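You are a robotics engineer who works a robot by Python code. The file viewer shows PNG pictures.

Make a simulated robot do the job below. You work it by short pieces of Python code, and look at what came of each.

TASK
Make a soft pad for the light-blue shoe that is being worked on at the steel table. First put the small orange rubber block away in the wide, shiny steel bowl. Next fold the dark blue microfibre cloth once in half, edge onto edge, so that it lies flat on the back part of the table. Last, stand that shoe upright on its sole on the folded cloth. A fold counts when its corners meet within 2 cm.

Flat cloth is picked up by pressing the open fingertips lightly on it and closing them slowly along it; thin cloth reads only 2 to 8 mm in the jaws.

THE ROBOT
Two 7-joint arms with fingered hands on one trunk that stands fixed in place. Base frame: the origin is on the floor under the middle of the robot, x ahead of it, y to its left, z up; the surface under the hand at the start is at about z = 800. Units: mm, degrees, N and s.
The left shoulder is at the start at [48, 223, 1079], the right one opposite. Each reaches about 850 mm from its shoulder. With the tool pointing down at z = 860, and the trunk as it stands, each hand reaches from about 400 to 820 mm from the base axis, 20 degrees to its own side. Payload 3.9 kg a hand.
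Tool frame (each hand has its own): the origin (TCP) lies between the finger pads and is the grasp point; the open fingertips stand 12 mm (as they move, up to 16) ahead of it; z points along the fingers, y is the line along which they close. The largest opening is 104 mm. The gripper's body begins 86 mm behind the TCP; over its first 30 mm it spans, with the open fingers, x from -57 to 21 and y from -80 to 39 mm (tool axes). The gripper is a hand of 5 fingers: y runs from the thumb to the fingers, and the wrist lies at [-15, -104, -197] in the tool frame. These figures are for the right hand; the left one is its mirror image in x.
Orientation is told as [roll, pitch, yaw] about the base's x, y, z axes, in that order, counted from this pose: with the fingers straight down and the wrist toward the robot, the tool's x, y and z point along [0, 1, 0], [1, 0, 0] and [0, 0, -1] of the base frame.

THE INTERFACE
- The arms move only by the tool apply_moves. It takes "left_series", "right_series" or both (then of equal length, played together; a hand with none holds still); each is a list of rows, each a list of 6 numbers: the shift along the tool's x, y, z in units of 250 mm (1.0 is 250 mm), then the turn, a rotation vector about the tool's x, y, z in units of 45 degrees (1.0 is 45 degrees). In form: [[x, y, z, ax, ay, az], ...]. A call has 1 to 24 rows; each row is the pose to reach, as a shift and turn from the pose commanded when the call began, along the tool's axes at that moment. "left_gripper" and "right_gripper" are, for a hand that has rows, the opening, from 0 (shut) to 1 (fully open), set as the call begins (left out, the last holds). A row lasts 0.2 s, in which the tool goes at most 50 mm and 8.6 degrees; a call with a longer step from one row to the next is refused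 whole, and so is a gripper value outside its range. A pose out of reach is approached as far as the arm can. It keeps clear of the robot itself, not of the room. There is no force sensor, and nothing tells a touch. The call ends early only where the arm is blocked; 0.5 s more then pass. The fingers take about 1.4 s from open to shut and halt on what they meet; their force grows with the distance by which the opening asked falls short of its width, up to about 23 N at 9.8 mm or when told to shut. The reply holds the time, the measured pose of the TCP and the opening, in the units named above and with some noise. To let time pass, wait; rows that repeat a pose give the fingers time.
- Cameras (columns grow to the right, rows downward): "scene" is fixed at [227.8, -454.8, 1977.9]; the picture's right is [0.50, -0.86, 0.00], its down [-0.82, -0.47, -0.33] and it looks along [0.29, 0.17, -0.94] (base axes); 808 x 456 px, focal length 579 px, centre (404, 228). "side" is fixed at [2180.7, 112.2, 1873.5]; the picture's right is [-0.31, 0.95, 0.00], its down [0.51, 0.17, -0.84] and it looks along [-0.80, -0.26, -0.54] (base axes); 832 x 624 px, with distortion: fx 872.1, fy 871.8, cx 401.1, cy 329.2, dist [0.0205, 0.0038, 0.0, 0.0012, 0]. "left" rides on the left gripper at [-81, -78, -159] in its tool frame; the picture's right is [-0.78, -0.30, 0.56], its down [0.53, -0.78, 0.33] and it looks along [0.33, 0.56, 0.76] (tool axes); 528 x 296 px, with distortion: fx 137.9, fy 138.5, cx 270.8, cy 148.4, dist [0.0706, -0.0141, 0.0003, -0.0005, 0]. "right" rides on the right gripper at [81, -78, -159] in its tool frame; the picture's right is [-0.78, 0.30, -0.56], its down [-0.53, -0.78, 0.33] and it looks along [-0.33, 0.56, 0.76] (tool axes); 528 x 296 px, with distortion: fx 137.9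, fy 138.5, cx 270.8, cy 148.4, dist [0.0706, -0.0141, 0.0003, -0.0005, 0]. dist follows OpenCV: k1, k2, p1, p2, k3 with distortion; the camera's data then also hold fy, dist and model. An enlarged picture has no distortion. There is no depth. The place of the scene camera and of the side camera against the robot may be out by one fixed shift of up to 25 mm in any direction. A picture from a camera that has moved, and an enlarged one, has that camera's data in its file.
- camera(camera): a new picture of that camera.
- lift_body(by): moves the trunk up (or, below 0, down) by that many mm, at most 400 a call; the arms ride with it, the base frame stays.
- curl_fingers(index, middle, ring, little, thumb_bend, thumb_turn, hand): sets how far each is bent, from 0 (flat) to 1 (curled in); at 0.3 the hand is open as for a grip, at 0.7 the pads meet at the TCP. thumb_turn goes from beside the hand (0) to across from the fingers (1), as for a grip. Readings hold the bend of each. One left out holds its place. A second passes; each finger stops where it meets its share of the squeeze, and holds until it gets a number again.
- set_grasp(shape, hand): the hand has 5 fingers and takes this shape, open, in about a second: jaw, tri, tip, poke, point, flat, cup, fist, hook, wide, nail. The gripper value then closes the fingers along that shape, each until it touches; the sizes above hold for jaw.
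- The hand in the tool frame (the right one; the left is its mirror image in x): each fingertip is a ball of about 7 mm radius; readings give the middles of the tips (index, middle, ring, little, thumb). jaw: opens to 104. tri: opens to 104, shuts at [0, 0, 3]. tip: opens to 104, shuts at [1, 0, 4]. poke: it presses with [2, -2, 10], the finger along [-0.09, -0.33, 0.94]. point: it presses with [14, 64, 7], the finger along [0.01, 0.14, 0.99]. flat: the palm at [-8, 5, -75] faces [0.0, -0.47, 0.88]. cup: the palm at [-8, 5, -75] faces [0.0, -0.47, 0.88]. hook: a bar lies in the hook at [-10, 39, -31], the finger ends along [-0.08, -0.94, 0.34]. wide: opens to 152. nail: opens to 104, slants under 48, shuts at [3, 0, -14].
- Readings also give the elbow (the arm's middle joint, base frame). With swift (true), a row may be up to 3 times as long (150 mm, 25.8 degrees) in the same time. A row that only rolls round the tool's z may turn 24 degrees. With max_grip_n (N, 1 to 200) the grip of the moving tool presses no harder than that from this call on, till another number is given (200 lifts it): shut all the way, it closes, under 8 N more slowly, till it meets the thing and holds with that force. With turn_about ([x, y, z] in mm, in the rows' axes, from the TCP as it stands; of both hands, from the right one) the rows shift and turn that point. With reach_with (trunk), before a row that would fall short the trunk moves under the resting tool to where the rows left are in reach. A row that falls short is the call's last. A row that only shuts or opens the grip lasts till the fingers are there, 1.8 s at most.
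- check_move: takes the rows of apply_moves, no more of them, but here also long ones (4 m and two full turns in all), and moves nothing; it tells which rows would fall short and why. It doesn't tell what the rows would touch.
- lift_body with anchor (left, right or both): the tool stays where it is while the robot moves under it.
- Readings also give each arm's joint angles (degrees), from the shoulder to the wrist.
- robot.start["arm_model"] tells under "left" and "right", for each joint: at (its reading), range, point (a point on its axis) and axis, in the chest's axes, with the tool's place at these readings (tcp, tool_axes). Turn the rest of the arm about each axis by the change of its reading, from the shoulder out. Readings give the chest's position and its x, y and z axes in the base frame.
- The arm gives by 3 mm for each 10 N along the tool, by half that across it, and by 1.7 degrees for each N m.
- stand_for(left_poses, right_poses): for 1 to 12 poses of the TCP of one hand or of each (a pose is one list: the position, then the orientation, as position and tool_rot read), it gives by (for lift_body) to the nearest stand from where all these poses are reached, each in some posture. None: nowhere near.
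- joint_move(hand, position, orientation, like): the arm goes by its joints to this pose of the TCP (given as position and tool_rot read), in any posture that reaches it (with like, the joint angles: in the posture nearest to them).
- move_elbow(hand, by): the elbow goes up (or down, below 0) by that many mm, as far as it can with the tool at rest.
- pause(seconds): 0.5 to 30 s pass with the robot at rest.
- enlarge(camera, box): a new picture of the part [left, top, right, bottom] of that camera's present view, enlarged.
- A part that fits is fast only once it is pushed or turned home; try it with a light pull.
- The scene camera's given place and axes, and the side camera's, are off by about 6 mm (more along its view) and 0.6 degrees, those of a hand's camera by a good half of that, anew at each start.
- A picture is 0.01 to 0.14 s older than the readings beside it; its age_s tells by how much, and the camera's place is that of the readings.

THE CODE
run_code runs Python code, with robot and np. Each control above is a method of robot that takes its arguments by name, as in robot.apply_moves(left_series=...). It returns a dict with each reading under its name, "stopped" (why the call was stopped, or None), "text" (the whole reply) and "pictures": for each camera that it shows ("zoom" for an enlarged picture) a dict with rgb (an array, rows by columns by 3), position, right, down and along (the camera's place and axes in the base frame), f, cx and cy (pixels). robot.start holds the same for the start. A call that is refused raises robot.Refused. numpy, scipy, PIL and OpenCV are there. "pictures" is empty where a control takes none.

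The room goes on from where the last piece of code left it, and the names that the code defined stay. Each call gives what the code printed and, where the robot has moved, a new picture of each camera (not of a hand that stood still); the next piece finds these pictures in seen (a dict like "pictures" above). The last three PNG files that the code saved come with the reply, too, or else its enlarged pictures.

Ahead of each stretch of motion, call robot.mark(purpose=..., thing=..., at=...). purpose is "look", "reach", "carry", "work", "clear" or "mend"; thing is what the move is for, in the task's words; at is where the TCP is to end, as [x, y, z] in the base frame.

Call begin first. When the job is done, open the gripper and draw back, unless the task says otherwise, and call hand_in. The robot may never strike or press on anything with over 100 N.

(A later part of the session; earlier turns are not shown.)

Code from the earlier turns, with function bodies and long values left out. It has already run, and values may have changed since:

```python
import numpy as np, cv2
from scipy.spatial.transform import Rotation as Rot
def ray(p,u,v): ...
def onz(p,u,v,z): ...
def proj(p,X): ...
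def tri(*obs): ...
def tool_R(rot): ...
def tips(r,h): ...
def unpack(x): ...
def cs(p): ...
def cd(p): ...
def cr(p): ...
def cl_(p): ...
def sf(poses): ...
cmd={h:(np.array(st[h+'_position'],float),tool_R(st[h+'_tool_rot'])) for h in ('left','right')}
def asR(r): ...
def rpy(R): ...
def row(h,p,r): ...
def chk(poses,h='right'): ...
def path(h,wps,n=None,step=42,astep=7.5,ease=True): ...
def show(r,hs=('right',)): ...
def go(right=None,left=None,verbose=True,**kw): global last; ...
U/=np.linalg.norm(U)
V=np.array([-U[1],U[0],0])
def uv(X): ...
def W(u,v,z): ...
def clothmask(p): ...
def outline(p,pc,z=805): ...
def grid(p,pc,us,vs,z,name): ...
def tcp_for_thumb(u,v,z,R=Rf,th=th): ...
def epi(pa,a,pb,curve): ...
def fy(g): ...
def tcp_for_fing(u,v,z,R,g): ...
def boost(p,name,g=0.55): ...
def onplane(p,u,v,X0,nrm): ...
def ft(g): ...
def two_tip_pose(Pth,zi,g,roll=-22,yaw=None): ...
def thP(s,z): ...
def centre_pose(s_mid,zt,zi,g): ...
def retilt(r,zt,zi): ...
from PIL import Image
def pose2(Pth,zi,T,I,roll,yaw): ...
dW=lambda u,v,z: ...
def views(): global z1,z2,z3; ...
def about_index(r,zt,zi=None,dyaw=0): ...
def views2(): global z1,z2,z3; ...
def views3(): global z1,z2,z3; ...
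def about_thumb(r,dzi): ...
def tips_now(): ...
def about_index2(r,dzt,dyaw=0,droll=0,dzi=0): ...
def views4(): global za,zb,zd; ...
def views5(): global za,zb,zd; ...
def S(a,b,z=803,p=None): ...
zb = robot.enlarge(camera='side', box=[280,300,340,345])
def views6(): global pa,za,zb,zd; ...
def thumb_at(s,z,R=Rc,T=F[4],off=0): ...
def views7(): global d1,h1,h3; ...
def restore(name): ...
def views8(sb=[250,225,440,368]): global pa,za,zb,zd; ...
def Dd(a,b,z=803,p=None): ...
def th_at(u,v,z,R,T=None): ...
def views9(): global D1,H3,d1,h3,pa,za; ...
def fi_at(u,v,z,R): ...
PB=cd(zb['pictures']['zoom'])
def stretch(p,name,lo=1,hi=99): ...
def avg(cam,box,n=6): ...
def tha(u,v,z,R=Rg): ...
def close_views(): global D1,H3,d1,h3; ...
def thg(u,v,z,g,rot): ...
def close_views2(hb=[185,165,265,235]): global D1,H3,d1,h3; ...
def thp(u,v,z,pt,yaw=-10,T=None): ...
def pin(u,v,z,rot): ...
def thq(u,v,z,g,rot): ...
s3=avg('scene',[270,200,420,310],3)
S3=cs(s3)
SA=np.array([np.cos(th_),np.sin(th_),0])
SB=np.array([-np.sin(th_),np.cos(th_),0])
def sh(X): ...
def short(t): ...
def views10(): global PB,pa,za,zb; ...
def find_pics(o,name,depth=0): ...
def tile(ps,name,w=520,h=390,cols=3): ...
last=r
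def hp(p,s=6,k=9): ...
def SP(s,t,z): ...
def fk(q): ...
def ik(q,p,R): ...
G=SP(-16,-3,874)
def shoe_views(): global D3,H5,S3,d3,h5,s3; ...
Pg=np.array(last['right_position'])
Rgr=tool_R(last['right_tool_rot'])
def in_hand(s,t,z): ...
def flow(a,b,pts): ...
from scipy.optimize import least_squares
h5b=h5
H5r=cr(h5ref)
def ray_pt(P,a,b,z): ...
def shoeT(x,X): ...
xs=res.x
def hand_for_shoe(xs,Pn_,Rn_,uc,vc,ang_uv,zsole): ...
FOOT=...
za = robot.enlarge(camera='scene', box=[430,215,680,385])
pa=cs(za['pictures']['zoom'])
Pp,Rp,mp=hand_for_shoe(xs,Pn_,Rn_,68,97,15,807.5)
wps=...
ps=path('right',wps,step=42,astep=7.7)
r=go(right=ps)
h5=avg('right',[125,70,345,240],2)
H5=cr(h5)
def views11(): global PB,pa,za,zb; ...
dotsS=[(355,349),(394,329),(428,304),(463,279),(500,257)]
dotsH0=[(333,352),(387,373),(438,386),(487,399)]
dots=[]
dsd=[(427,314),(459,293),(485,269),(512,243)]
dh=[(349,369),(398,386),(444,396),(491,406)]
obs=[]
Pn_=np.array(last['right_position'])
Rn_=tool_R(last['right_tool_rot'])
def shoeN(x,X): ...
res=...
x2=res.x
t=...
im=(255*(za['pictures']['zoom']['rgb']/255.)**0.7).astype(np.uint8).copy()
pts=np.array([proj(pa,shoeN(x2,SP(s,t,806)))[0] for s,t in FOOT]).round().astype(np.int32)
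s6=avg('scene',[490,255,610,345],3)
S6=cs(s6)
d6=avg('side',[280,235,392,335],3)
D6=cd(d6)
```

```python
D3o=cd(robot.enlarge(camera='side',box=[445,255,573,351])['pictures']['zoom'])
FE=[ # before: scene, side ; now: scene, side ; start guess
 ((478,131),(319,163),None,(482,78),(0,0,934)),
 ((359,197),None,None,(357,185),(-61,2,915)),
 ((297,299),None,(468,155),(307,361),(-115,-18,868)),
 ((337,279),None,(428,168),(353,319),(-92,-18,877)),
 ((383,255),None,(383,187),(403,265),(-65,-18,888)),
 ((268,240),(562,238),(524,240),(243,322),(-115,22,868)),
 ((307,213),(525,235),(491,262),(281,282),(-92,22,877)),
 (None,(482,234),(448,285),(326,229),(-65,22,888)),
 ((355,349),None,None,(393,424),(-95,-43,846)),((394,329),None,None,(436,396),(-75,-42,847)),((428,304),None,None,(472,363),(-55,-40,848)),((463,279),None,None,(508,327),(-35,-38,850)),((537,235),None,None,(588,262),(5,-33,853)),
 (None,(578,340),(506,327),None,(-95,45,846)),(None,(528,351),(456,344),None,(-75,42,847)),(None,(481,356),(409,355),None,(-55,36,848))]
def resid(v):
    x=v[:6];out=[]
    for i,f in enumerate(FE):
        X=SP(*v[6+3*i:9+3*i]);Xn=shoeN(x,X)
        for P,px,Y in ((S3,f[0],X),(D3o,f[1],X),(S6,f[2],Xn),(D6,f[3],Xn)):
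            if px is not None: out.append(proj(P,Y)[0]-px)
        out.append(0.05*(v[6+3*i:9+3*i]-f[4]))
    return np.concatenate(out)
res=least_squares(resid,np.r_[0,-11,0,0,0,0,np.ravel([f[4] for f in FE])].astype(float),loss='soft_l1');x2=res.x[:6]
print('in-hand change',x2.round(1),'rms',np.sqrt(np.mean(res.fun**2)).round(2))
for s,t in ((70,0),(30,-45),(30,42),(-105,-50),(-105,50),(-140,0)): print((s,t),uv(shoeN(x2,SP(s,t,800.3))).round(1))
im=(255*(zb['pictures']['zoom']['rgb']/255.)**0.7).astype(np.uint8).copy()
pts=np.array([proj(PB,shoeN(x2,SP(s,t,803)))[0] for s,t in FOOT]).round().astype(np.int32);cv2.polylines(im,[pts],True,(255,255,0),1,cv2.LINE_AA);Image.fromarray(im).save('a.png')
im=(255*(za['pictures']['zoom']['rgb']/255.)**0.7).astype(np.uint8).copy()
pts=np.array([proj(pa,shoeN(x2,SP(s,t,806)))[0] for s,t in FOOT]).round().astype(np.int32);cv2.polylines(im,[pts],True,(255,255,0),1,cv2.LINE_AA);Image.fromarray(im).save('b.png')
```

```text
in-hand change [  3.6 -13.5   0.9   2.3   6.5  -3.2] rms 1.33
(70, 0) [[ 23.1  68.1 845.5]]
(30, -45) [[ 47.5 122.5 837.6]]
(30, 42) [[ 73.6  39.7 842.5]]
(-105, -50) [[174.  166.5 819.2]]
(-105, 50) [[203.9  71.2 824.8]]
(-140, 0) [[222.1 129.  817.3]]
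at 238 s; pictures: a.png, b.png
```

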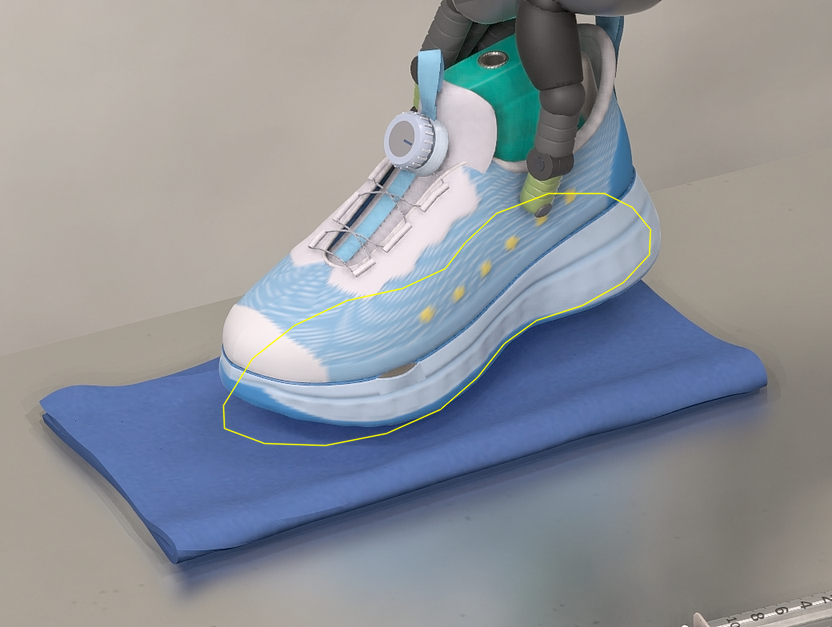

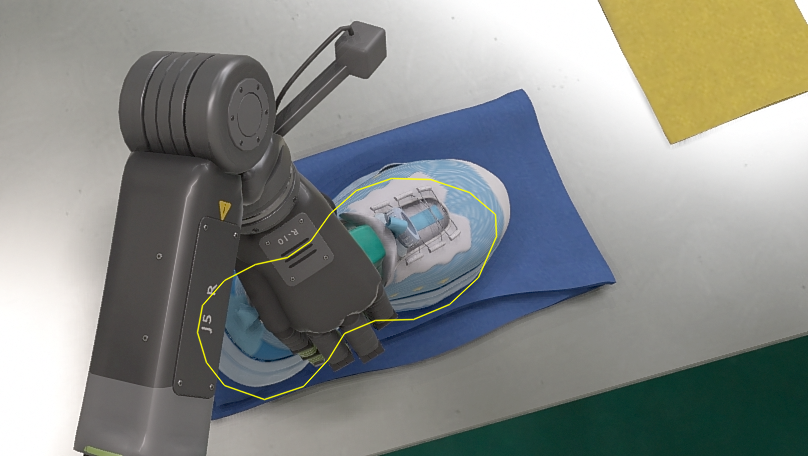

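```python
HF={1:((505,222),(478,232)),2:((340,257),(349,280)),3:((392,275),(387,295)),4:((460,297),(443,309)),5:((390,186),(394,214)),6:((440,195),(437,220)),8:((333,352),(349,369)),9:((387,373),(398,386)),10:((438,386),(444,396)),11:((487,399),(491,406))}
def resid2(v):
    x=v[:6];o=v[-3:];out=[]
    for i,f in enumerate(FE):
        X=SP(*v[6+3*i:9+3*i]);Xn=shoeN(x,X)
        for P,px,Y in ((S3,f[0],X),(D3o,f[1],X),(S6,f[2],Xn+o),(D6,f[3],Xn+o)):
            if px is not None: out.append(proj(P,Y)[0]-px)
        if i in HF: out.append(1.5*((proj(H5,Xn)[0]-np.array(HF[i][1])/1.8)-(proj(H5r,X)[0]-np.array(HF[i][0])/1.8)))
        out.append(0.05*(v[6+3*i:9+3*i]-f[4]))
    out.append(0.1*o);return np.concatenate(out)
res2=least_squares(resid2,np.r_[res.x,0,0,0],loss='soft_l1');x3=res2.x[:6];o3=res2.x[-3:]
print('in-hand change',x3.round(1),'camera offset uv',(o3@U).round(1),(o3@V).round(1),o3[2].round(1),'rms',np.sqrt(np.mean(res2.fun**2)).round(2))
for s,t in ((70,0),(30,-45),(30,42),(-105,-50),(-105,50),(-140,0)): print((s,t),uv(shoeN(x3,SP(s,t,800.3))+o3).round(1))
im=(255*(za['pictures']['zoom']['rgb']/255.)**0.7).astype(np.uint8).copy()
pts=np.array([proj(pa,shoeN(x3,SP(s,t,806))+o3)[0] for s,t in FOOT]).round().astype(np.int32);cv2.polylines(im,[pts],True,(255,255,0),1,cv2.LINE_AA)
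for i in range(len(FE)):
    x,y=proj(pa,shoeN(x3,SP(*res2.x[6+3*i:9+3*i]))+o3)[0];cv2.circle(im,(int(x),int(y)),2,(255,0,0),-1)
Image.fromarray(im).save('b.png')
print(res2.x[6:-3].reshape(-1,3).round(0))
```

```text
in-hand change [  1.6 -11.8  -0.2  -2.7   9.5  -2.5] camera offset uv -6.0 2.8 -2.0 rms 1.45
(70, 0) [[ 23.4  73.7 841.8]]
(30, -45) [[ 49.  128.  836.6]]
(30, 42) [[ 73.4  44.5 838.5]]
(-105, -50) [[176.5 170.2 822.4]]
(-105, 50) [[204.6  74.2 824.6]]
(-140, 0) [[224.  131.9 819.8]]
[[  -0.    1.  935.]
 [ -62.    2.  918.]
 [-108.  -18.  875.]
 [ -88.  -21.  884.]
 [ -63.  -22.  895.]
 [-108.   19.  874.]
 [ -88.   19.  882.]
 [ -63.   20.  892.]
 [ -93.  -44.  851.]
 [ -73.  -44.  853.]
 [ -53.  -41.  855.]
 [ -33.  -39.  859.]
 [   9.  -37.  866.]
 [ -93.   41.  848.]
 [ -71.   37.  849.]
 [ -52.   31.  852.]]
at 238 s; pictures: b.png
```

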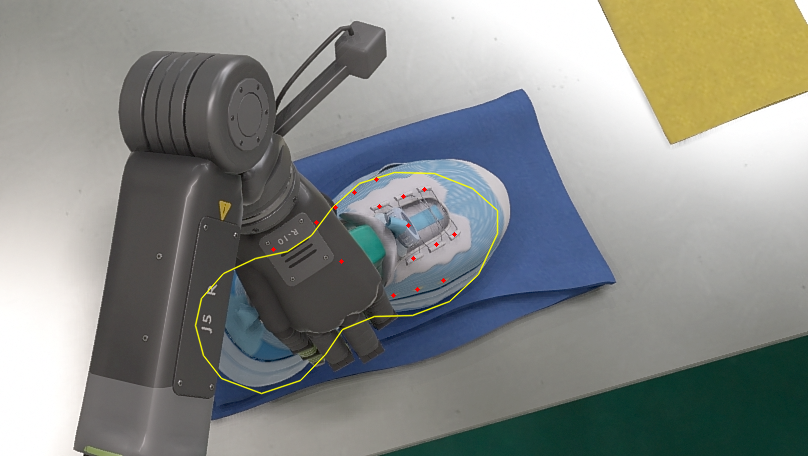

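```python
Rsh=Rn_@Rgr.T@Rot.from_rotvec(np.radians(x3[0]*SA+x3[1]*SB+x3[2]*np.array([0,0,1.]))).as_matrix()
cur=shoeN(x3,SP(30,-2,800.3))+np.array([o3[0],o3[1],0])+dW(0,2,0)
Rt=Rot.from_euler('z',15+180-45.4+33.0,degrees=True).as_matrix()
Dm=Rt@Rsh.T
Pp=W(68,97,807.0)+Dm@(Pn_-cur);Rp=Dm@Rn_
print(uv(cur).round(1),uv(Pn_).round(1),uv(Pp).round(1),np.round(rpy(Rp),1))
ps=path('right',[(Pp+[0,0,19],Rp),(Pp,Rp)],step=8,astep=3.5)
t=chk(ps+[(Pp+[0,0,100],Rp)]);print(len(ps),t[:60]);assert t.startswith('every')
robot.mark(purpose='carry',thing='light-blue shoe',at=[float(x) for x in Pp])
r=go(right=ps);print(r['right_fingertips'])
h5c=h5;h5=avg('right',[125,70,345,240],2);H5=cr(h5)
print('in-hand shift',flow(h5c,h5,[(480,235),(390,250),(355,365),(525,335),(290,225)]))
views11();Image.fromarray(cv2.resize((255*(h5['rgb']/255.)**0.7).astype(np.uint8),None,fx=1.8,fy=1.8,interpolation=cv2.INTER_CUBIC)).save('c.png')
```

```text
[[ 61.   88.7 839.6]] [[109.8 108.1 912.8]] [[110.  111.6 885.4]] [  21.9    1.5 -119.9]
5 every row is in reach
right fingertips at the last pose, as 
t 239.7 stopped None
right pos [557.9, -541.9, 887.4] rot [21.8, 1.6, -120.0] w 53.3 | cmd [ 557.71 -541.53  885.37] [  21.91    1.46 -119.91]
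  bend [0.47, 0.46, 0.46, 0.44, 0.51, 1.0] joints [126.7, 63.2, -101.7, 86.0, 59.1, -112.0, 139.6] elbow [244.4, -505.5, 1029.9]
[[5.6, 37.1, 4.0], [-10.7, 37.3, 4.0], [-28.1, 40.2, 0.0], [-43.9, 43.7, -13.1], [-0.3, -36.2, 3.0]]
in-hand shift [(1, 0, 0.92), (0, 0, 0.93), (1, 0, 0.97), (1, 0, 0.99), (0, -1, 0.99)]
at 240 s; pictures: scene, right, side, a.png, b.png, c.png
```

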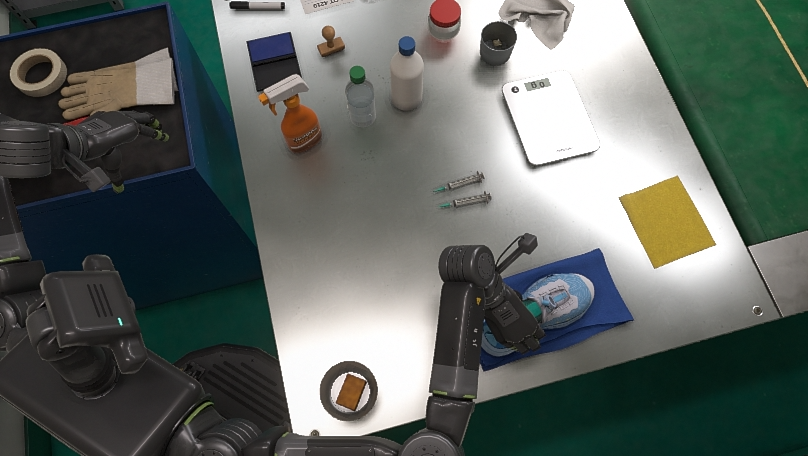

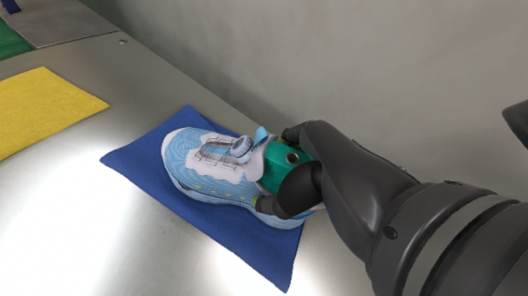

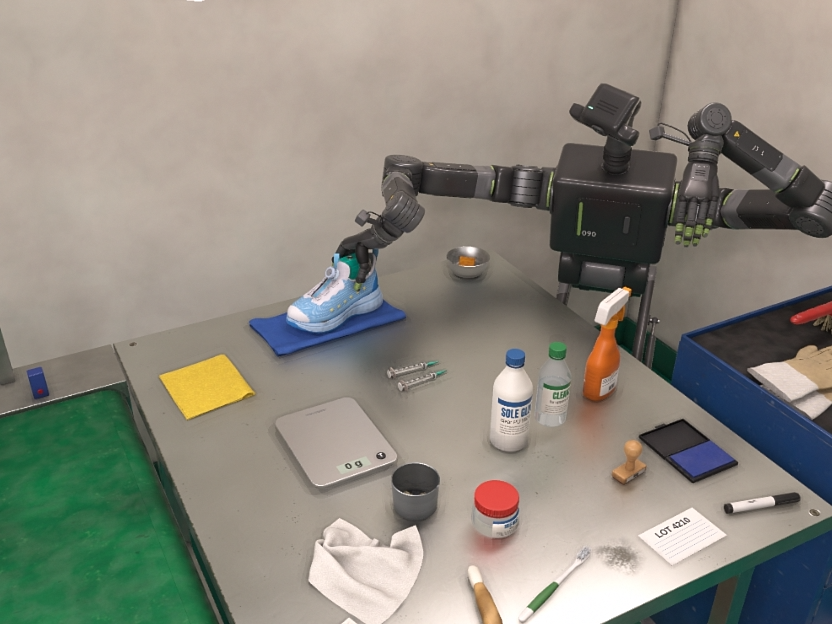

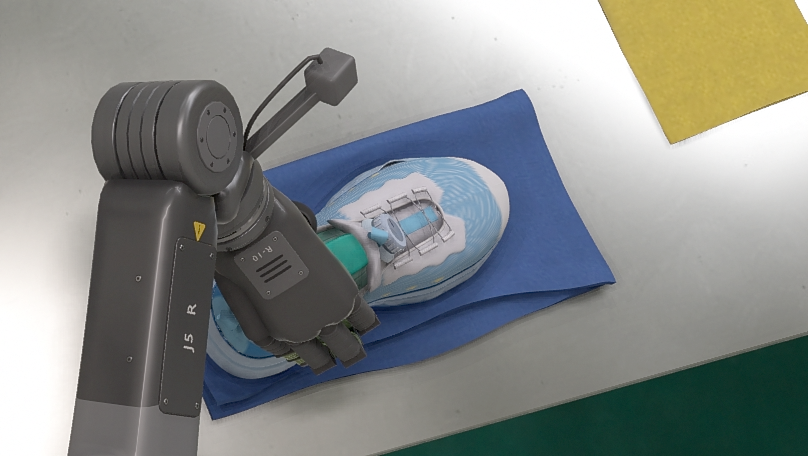

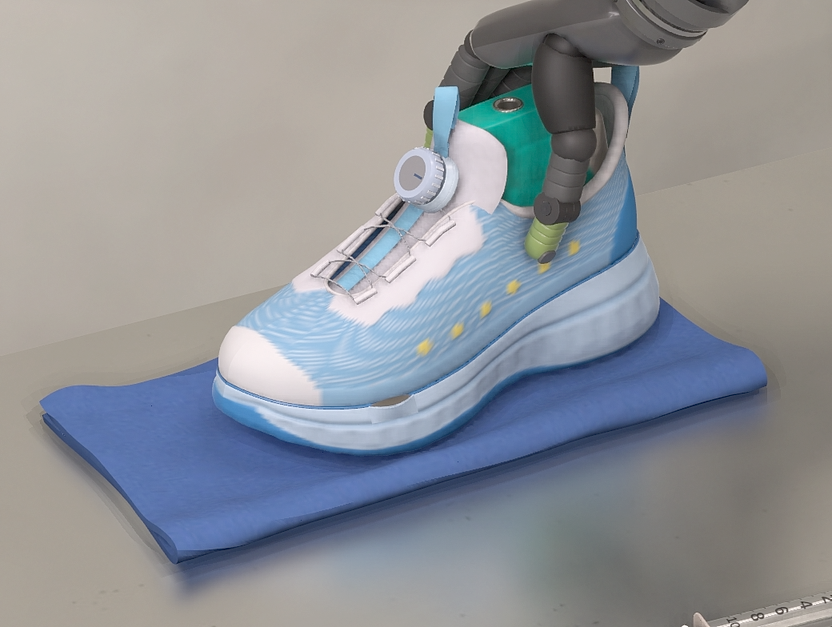

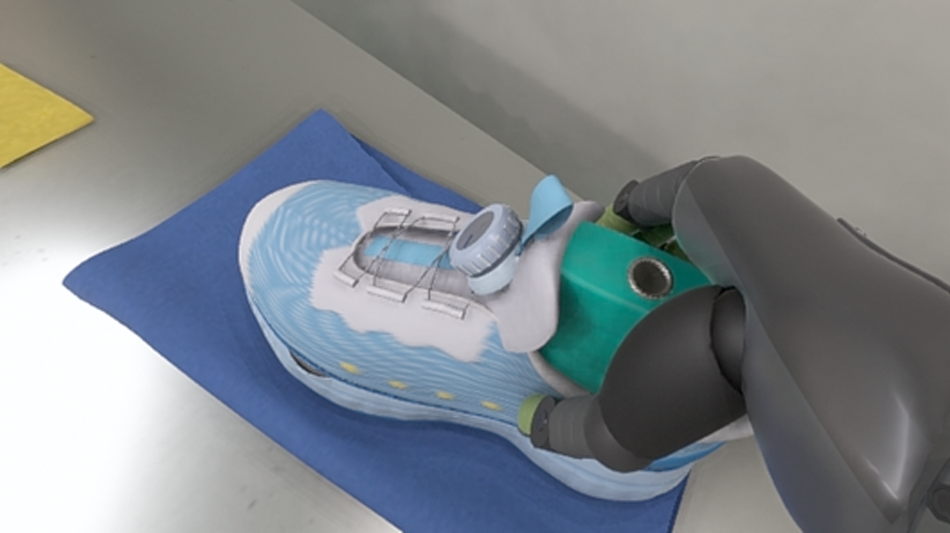

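```python
s7=avg('scene',[465,335,525,380],5);S7=cs(s7);boost(s7,'a.png',0.55)
d7=avg('side',[345,285,409,333],4);D7=cd(d7);boost(d7,'b.png',0.55)
for nm,X in (('old tip',W(20.4,44.9,820.5)),('lower',W(16.4,34.8,803.4))): print(nm,proj(S7,X).round(0),proj(D7,X).round(0))
```

```text
old tip [[302. 305.]] [[335.   4.]]
lower [[287. 372.]] [[333.  54.]]
at 240 s; pictures: a.png, b.png
```

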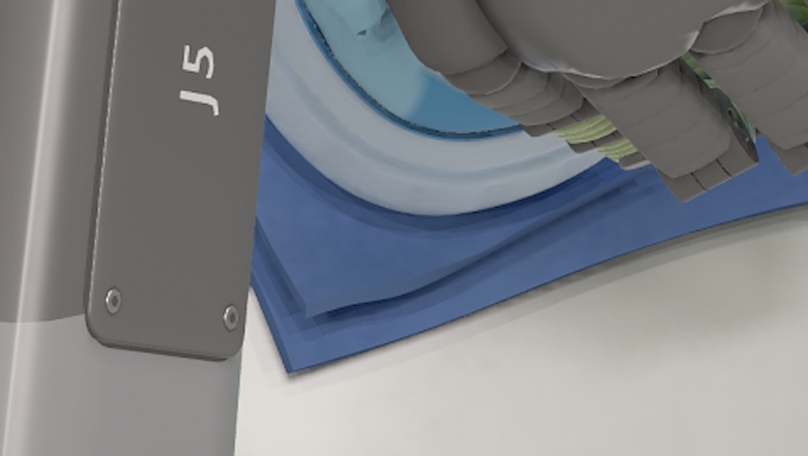

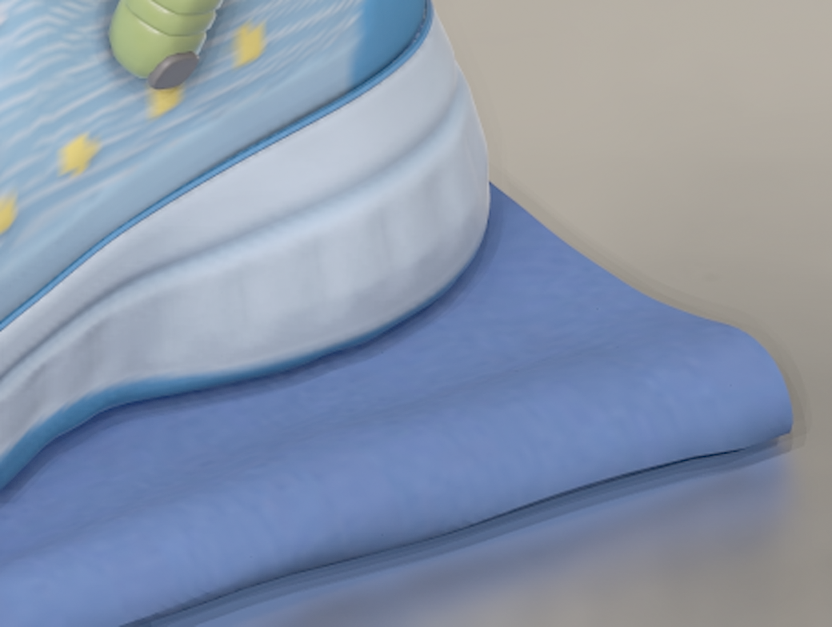

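```python
r=go(right=[(Pp+[0,0,-3.2],Rp)])
h5d=h5;h5=avg('right',[125,70,345,240],2);H5=cr(h5)
print('in-hand shift',flow(h5d,h5,[(480,235),(390,250),(355,365),(525,335),(290,225)]))
s7=avg('scene',[465,335,525,380],5);S7=cs(s7);boost(s7,'a.png',0.55)
d7=avg('side',[345,285,409,333],4);D7=cd(d7);boost(d7,'b.png',0.55)
```

```text
t 240.2 stopped None
right pos [555.8, -541.0, 886.0] rot [21.9, 1.6, -119.9] w 53.3 | cmd [ 557.71 -541.53  882.17] [  21.91    1.46 -119.91]
  bend [0.47, 0.46, 0.46, 0.45, 0.51, 1.0] joints [126.5, 63.3, -101.7, 86.2, 59.0, -111.8, 139.8] elbow [245.3, -506.3, 1030.7]
in-hand shift [(0, -1, 0.98), (0, -1, 0.92), (-1, -1, 0.95), (-1, 0, 0.99), (-1, -1, 0.96)]
at 240 s; pictures: scene, side, a.png, b.png
```

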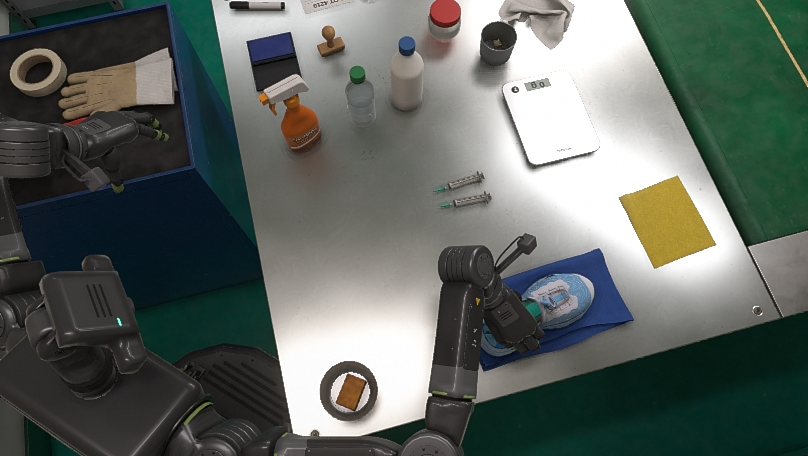

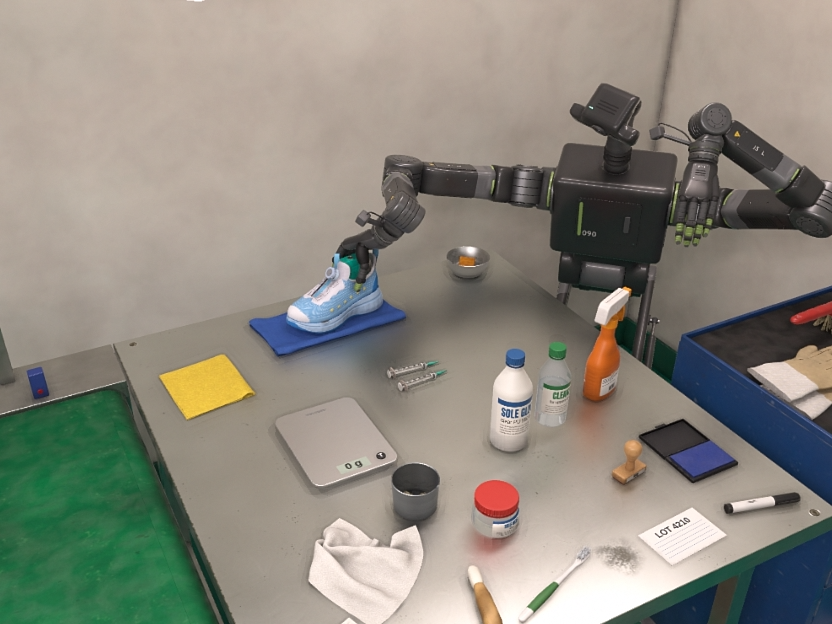

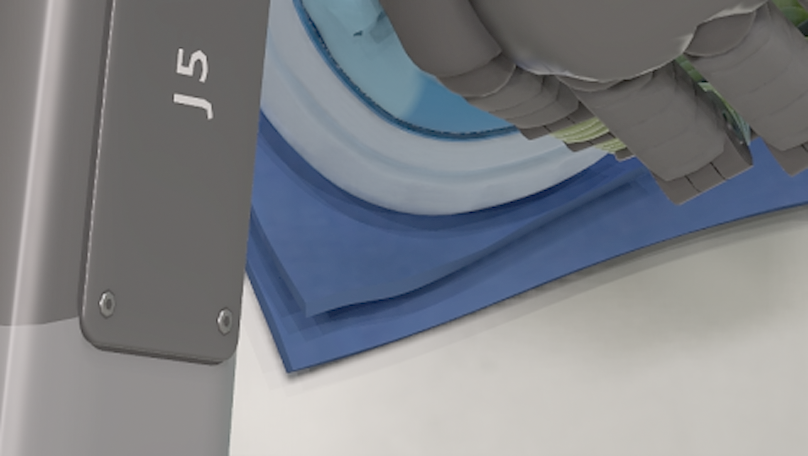

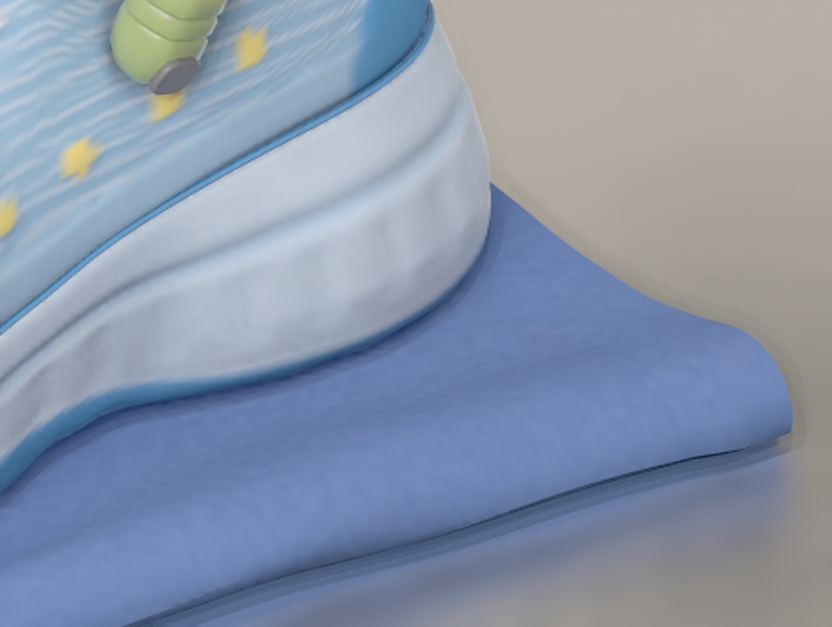

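```python
tipP=S(306,305,820.5,S7);print('tip',tipP.round(1),'lower',S(288,373,803.4,S7).round(1))
OUT=[(262,112),(280,138),(300,158),(325,180),(350,196),(375,207),(400,213),(430,215),(465,211),(500,203),(540,190),(580,173),(605,156)]
O_=np.array([S(a,b,816,S7)[:2] for a,b in OUT]);print(O_.round(1));print(np.linalg.norm(O_-tipP[:2],axis=1).round(1))
print('lower side edge',[S(a,b,803.4,S7)[:2].round(1) for a,b in ((246,270),(267,320))],'lower open edge',[S(a,b,803.4,S7)[:2].round(1) for a,b in ((400,340),(500,302),(600,264),(700,230))])
print('top open edge',[S(a,b,z,S7)[:2].round(1) for a,b,z in ((400,288,817),(500,243,812),(600,192,808))])
for a,b in ((132,214),(150,270),(172,320),(192,370)): print(S(a,b,804).round(1))
```

```text
tip [ 21.1  44.8 820.5] lower [ 16.6  34.6 803.4]
[[24.5 82.7]
 [26.4 77. ]
 [29.  72.3]
 [32.5 67. ]
 [36.3 62.9]
 [40.4 59.6]
 [44.8 57.3]
 [50.3 55.5]
 [57.1 54.5]
 [64.2 54.3]
 [72.5 54.7]
 [81.1 55.9]
 [86.8 57.8]]
[38.  32.6 28.6 25.  23.6 24.3 26.7 31.1 37.3 44.1 52.3 60.9 66.9]
lower side edge [array([14.5, 55.5]), array([15.6, 45.3])] lower open edge [array([39.7, 35.1]), array([60.8, 37.2]), array([82. , 39.2]), array([103.1,  40.6])]
top open edge [array([40.3, 43.6]), array([62.6, 47.3]), array([85.4, 52.1])]
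[  2.4 198.5 804. ]
[  3.6 153.3 804. ]
[  8.9 112.8 804. ]
[ 12.7  73.5 804. ]
at 240 s; pictures: none, as the robot has not moved
```

```python
Rz4=Rot.from_euler('z',4,degrees=True).as_matrix()
hc=W(68,97,0)
Pp2=hc+Rz4@(Pp-hc)+dW(-11,-13.5,0);Rp2=Rz4@Rp
Rm=Rot.from_euler('z',2,degrees=True).as_matrix()@Rp
ps=[(Pp+[0,0,6],Rp),(Pp+[0,0,14]+0.15*(Pp2-Pp),Rp),(Pp+[0,0,16]+0.6*(Pp2-Pp),Rm),(Pp2+[0,0,15],Rp2),(Pp2+[0,0,9],Rp2),(Pp2+[0,0,2.5],Rp2),(Pp2+[0,0,-2.2],Rp2)]
t=chk(ps);print(t[:60]);assert t.startswith('every')
robot.mark(purpose='carry',thing='light-blue shoe',at=[float(x) for x in ps[-1][0]])
r=go(right=ps)
h5d=h5;h5=avg('right',[125,70,345,240],2);H5=cr(h5)
print('in-hand shift',flow(h5d,h5,[(480,235),(390,250),(355,365),(525,335),(290,225)]))
views11()
s7=avg('scene',[465,335,525,380],5);S7=cs(s7);boost(s7,'c.png',0.55)
```

```text
every row is in reach
right fingertips at the last pose, as 
t 241.9 stopped None
right pos [542.3, -541.7, 887.8] rot [22.2, 1.4, -116.2] w 53.4 | cmd [ 541.65 -540.33  883.17] [  21.91    1.46 -115.91]
  bend [0.47, 0.46, 0.46, 0.45, 0.51, 1.0] joints [126.8, 67.4, -100.5, 92.0, 57.7, -111.6, 137.4] elbow [224.9, -518.3, 1020.6]
in-hand shift [(0, 1, 0.94), (0, 1, 0.91), (2, 1, 0.96), (0, 0, 1.0), (1, 1, 0.99)]
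at 242 s; pictures: scene, right, side, a.png, b.png, c.png
```

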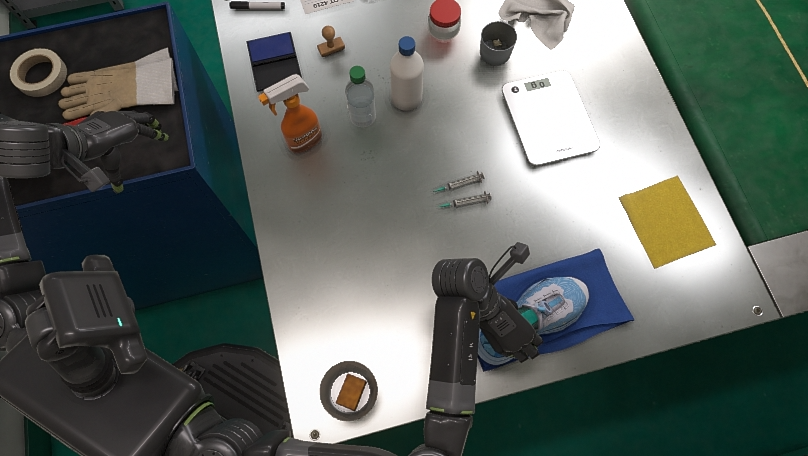

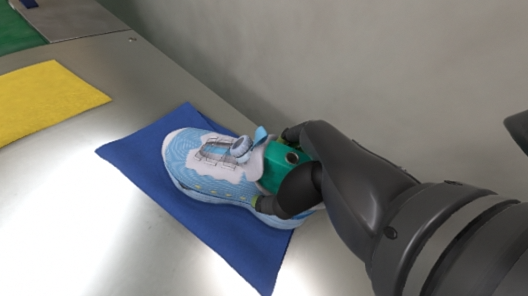

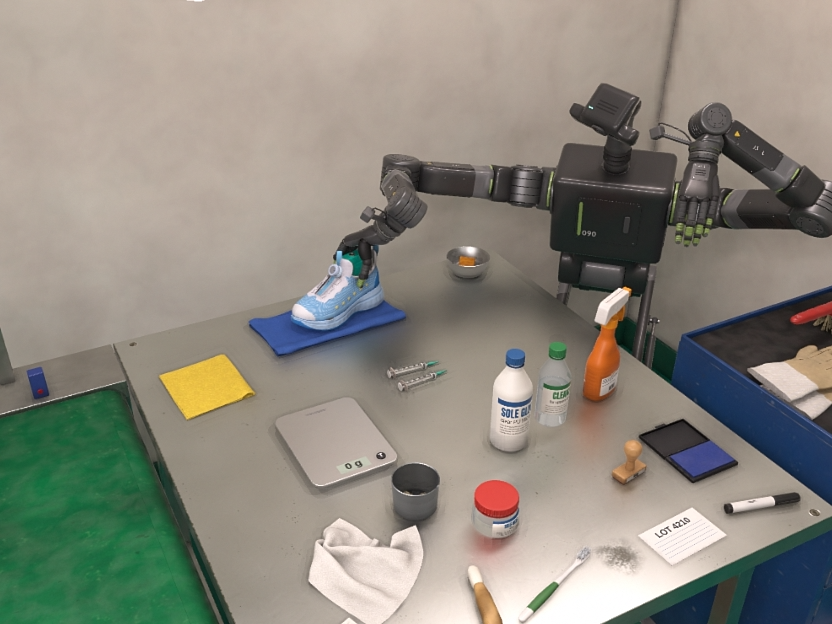

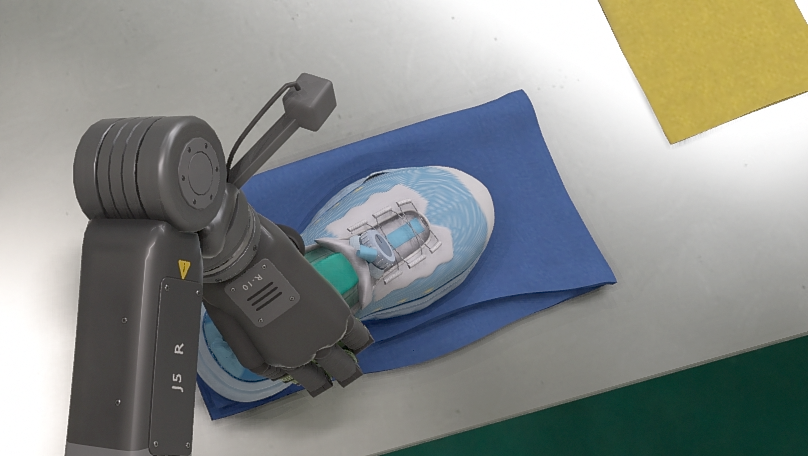

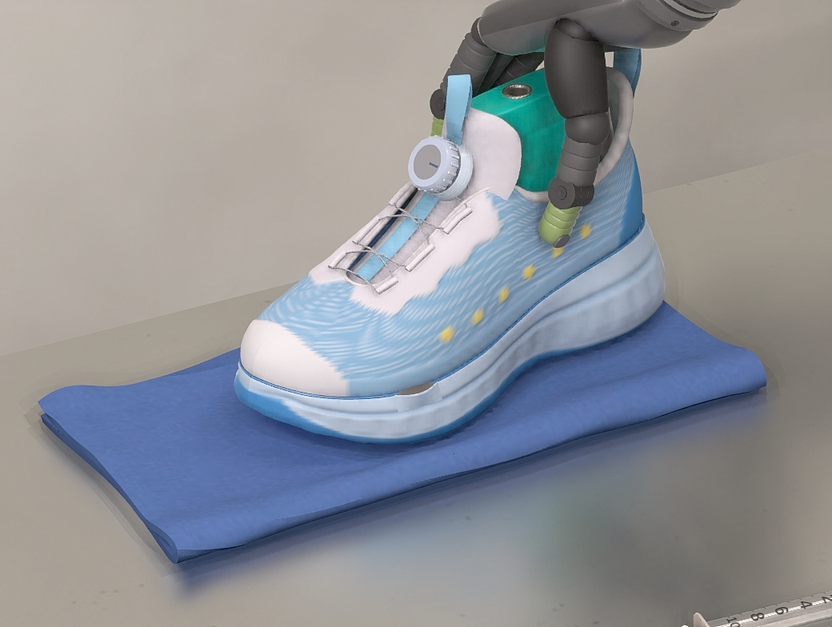

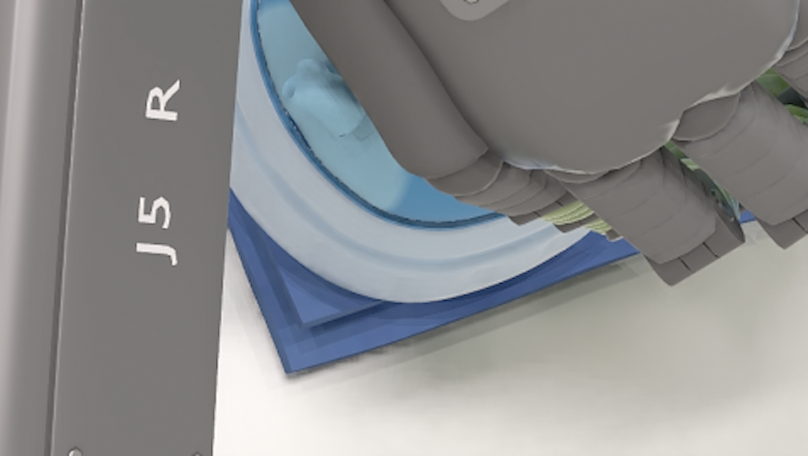

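```python
pend=W(-150,120,1020)
robot.mark(purpose='clear',thing='light-blue shoe',at=[float(x) for x in pend])
r=go(right=[cmd['right']],right_gripper=1.0)
print('width',r['right_gripper_width']);assert r['right_gripper_width']>95
p0,R0=cmd['right']
wps=[(p0+[0,0,45],R0),(p0+dW(-6,0,108),R0),(W(30,105,1022),tool_R([14,0,-98])),(pend,tool_R([0,-8,-40]))]
ps=path('right',wps,step=40)
t=chk(ps);print(len(ps),t[:60]);assert t.startswith('every')
for p,R in ps: print(uv(p)[0].round(0),end=' ')
r=go(right=ps)
views11()
s7=avg('scene',[465,335,525,380],5);S7=cs(s7);boost(s7,'c.png',0.55)
```

```text
t 244.3 stopped None
right pos [542.5, -541.3, 882.9] rot [21.5, 1.7, -116.2] w 103.8 | cmd [ 541.65 -540.33  883.17] [  21.91    1.46 -115.91]
  bend [0.3, 0.3, 0.3, 0.31, 0.3, 0.97] joints [126.4, 67.2, -100.4, 91.7, 58.2, -111.4, 137.4] elbow [227.9, -518.3, 1023.5]
width 103.8
14 right hand would fall short: row 8, 9, 10, 11, 12, 13, 14 (r
Traceback (most recent call last):
  File "code204", line 8, in <module>
    t=chk(ps);print(len(ps),t[:60]);assert t.startswith('every')
                                           ~~~~~~~~~~~~^^^^^^^^^
AssertionError
at 244 s; pictures: scene, right, side
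```

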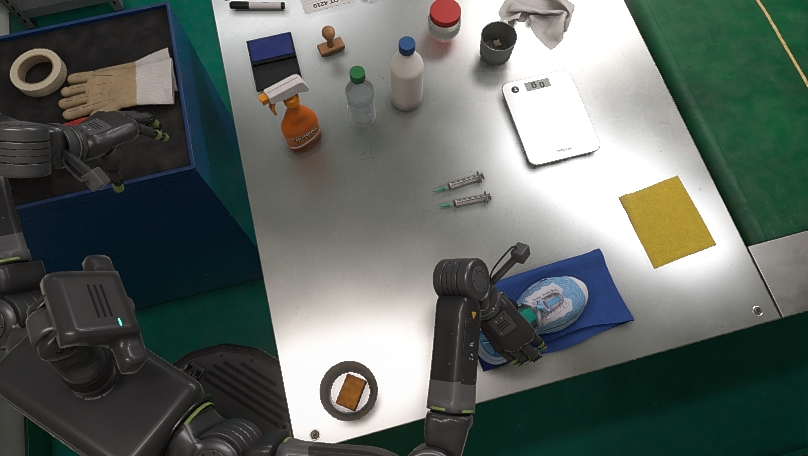

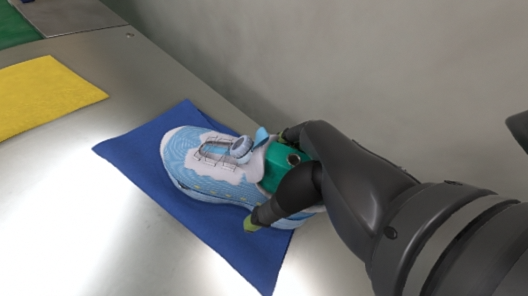

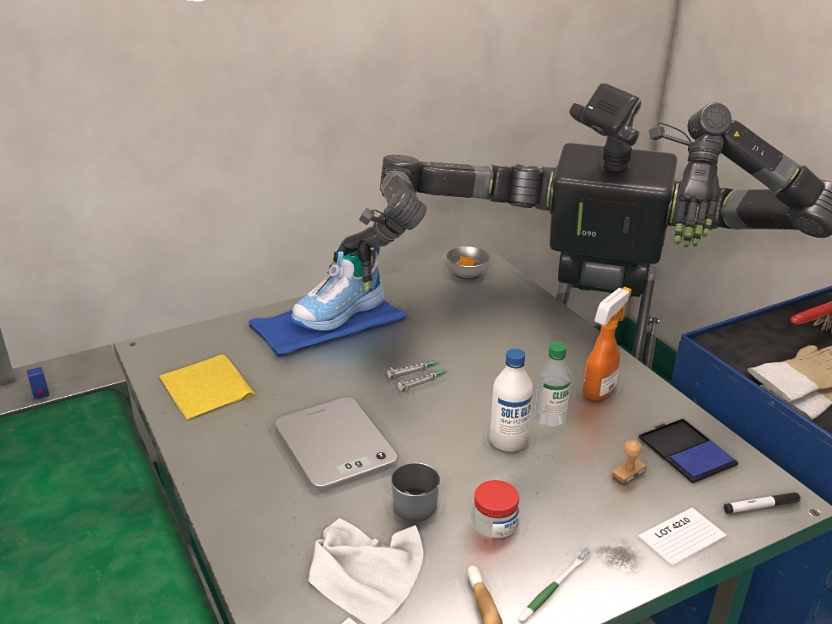

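```python
print(t[:400])
for w3,w4 in (((W(60,110,1012),[20,-6,-92]),(W(-110,150,1010),[8,-20,-35])),((W(70,110,1010),[22,-10,-90]),(W(-90,160,1010),[10,-28,-30])),((W(80,110,1010),[24,-12,-88]),(W(-60,170,1010),[10,-30,-25]))):
    wps=[(p0+[0,0,45],R0),(p0+dW(-3,0,108),R0),(w3[0],tool_R(w3[1])),(w4[0],tool_R(w4[1]))]
    ps=path('right',wps,step=40);t=chk(ps);print(len(ps),t.split('\n')[0][:200])
    if t.startswith('every'): break
assert t.startswith('every')
Fo=np.array(last['right_fingertips'])
for p,R in ps: print(uv(p)[0].round(0),(p+Fo@R.T)[:,2].min().round(0),end=' | ')
robot.mark(purpose='clear',thing='light-blue shoe',at=[float(x) for x in ps[-1][0]])
r=go(right=ps)
views11()
s7=avg('scene',[465,335,525,380],5);S7=cs(s7);boost(s7,'c.png',0.55)
```

```text
right hand would fall short: row 8, 9, 10, 11, 12, 13, 14 (row 8: joint 1, 6 at its end (1 is at the shoulder); short by 14.0 mm and 4.0 degrees; another posture of the arm reaches the last pose; with reach_with the robot looks for a place from which the rows are in reach)
right fingertips at the last pose, as now bent (base frame): [[430.0, -383.0, 1026.0], [420.0, -397.0, 1025.0], [410.0, -410.0
14 every row is in reach
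[ 98. 101. 905.] 894.0 | [ 97. 101. 951.] 940.0 | [ 95. 101. 991.] 980.0 | [  88.  102. 1002.] 994.0 | [  76.  106. 1009.] 1004.0 | [  61.  110. 1012.] 1005.0 | [  45.  114. 1012.] 1003.0 | [  27.  118. 1012.] 1000.0 | [   5.  123. 1012.] 998.0 | [ -19.  129. 1012.] 995.0 | [ -46.  135. 1011.] 993.0 | [ -75.  142. 1011.] 991.0 | [ -99.  147. 1010.] 989.0 | [-110.  150. 1010.] 989.0 | t 247.5 stopped None
right pos [431.8, -358.4, 1010.7] rot [8.0, -20.1, -35.1] w 103.8 | cmd [ 430.75 -357.85 1010.  ] [  8. -20. -35.]
  bend [0.3, 0.3, 0.3, 0.31, 0.3, 0.97] joints [149.4, 79.5, -89.0, 137.1, 69.2, -104.3, 81.4] elbow [146.1, -544.1, 1029.8]
at 248 s; pictures: scene, right, side, a.png, b.png, c.png
```

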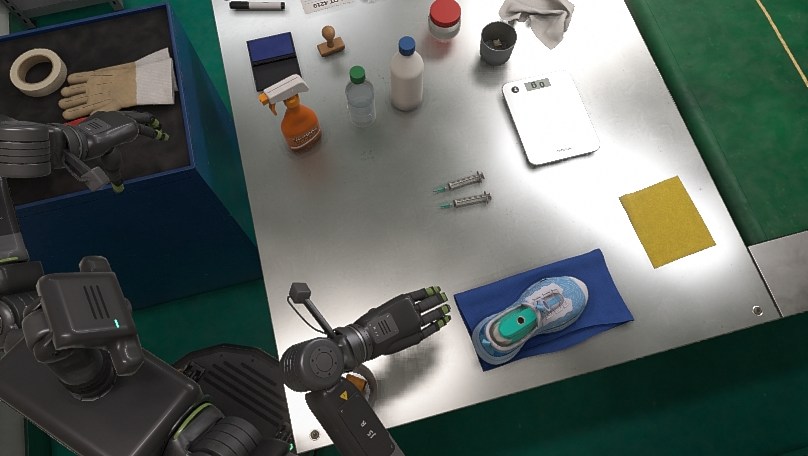

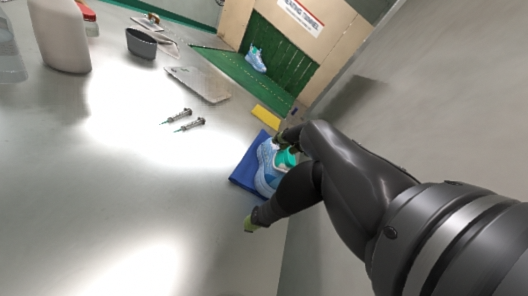

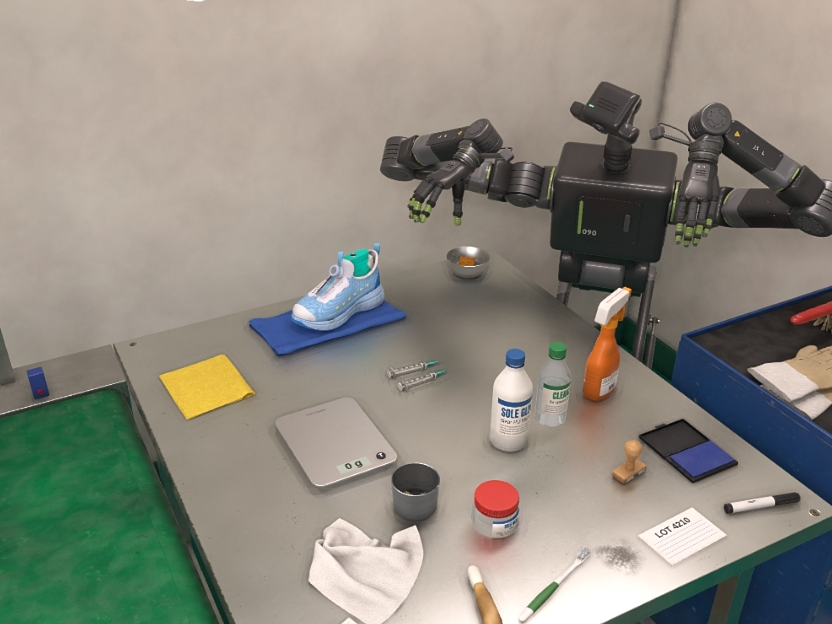

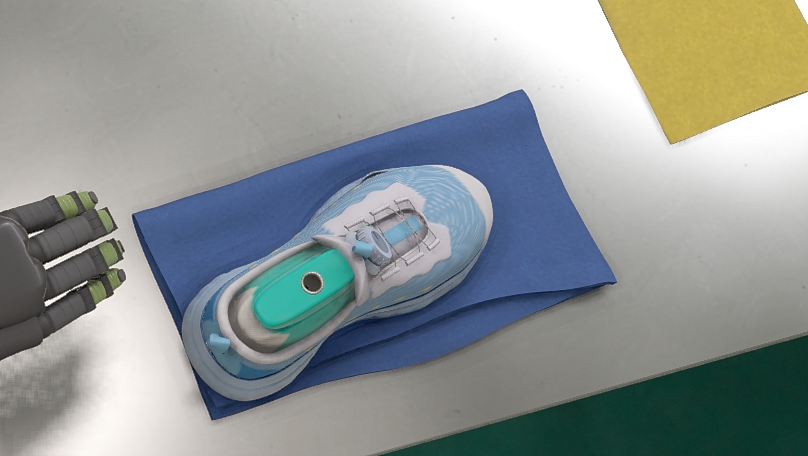

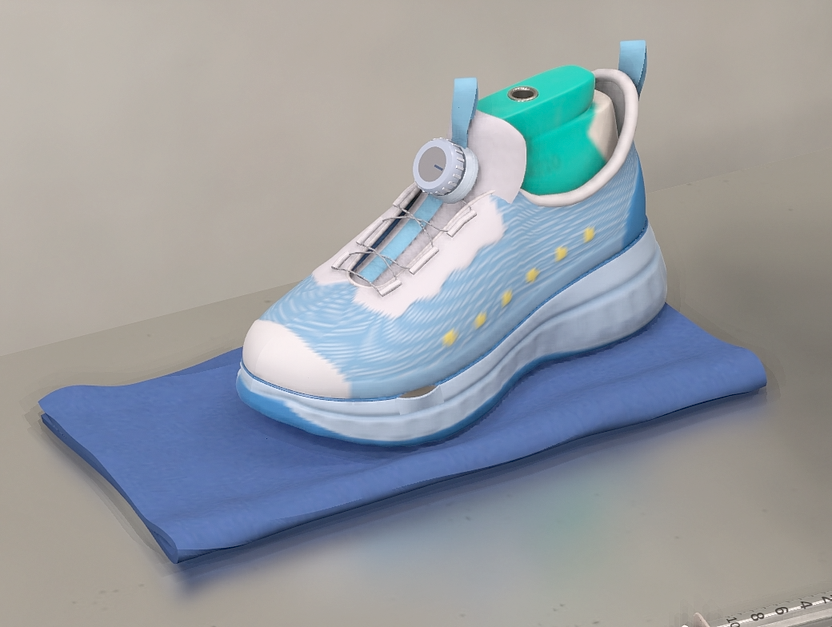

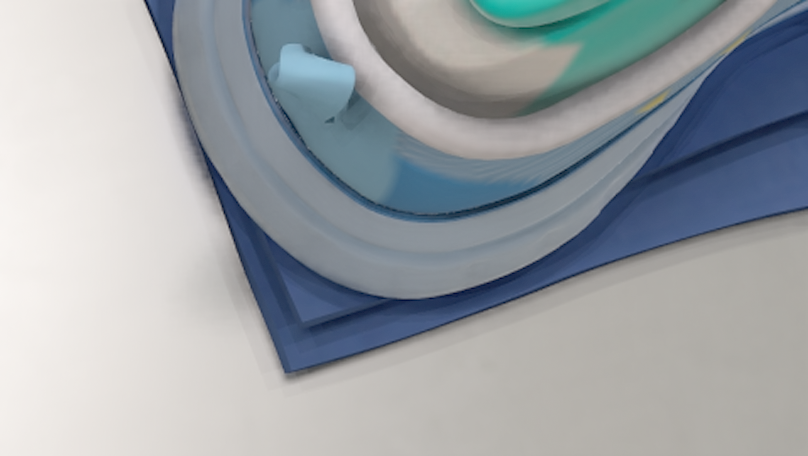

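```python
for nm,a,b,z0 in (('hole',(312,283),(523,94),934.5),('tongue tab',(363,248),(466,80),956),('heel tab',(218,343),(633,42),937)):
    X,e=tri((pa,*a),(PB,*b));print(nm,uv(X).round(1),'rise',round(X[2]-z0,1),np.round(e,1))
lo=onz(S7,287,373,803.4)
for z in (812,815,817):
    tp=onz(S7,303,321,z);print('near gap if tip top at',z,'plan',np.linalg.norm((tp-lo)[:2]).round(1),'3D',np.linalg.norm(tp-lo).round(1))
s5=avg('scene',[600,295,660,335],3);S5=cs(s5);d5=avg('side',[236,306,284,342],3);D5=cd(d5)
b5=avg('side',[435,238,505,290],2)
now_=robot.camera(camera='scene')['pictures']['scene']['rgb'];st_=robot.start['pictures']['scene']['rgb']
tile([('far scene',s5),('far side',d5),('bowl',b5)],'a.png',w=520,h=360)
Image.fromarray(np.vstack([st_,now_,(0.5*st_+0.5*now_).astype(np.uint8)])).save('b.png')
nw=robot.camera(camera='side')['pictures']['side']['rgb'];Image.fromarray((0.5*robot.start['pictures']['side']['rgb']+0.5*nw).astype(np.uint8)).save('c.png')
X,e=tri((S5,449,290),(D5,243,276));print('far top',uv(X).round(1),np.round(e,1),'far low',uv(onz(D5,254,321,803.4)).round(1))
```

```text
hole [[ 86.1  94.5 942.4]] rise 7.9 [0.1 0.1]
tongue tab [[121.  105.3 963.5]] rise 7.5 [0. 0.]
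heel tab [[ 13.6  71.7 944.3]] rise 7.3 [0.4 0.4]
near gap if tip top at 812 plan 9.3 3D 12.7
near gap if tip top at 815 plan 8.9 3D 14.6
near gap if tip top at 817 plan 8.6 3D 16.1
far top [[338.7  55.1 812.1]] [0.5 0.5] far low [[337.2  55.1 803.4]]
at 248 s; pictures: a.png, b.png, c.png
```

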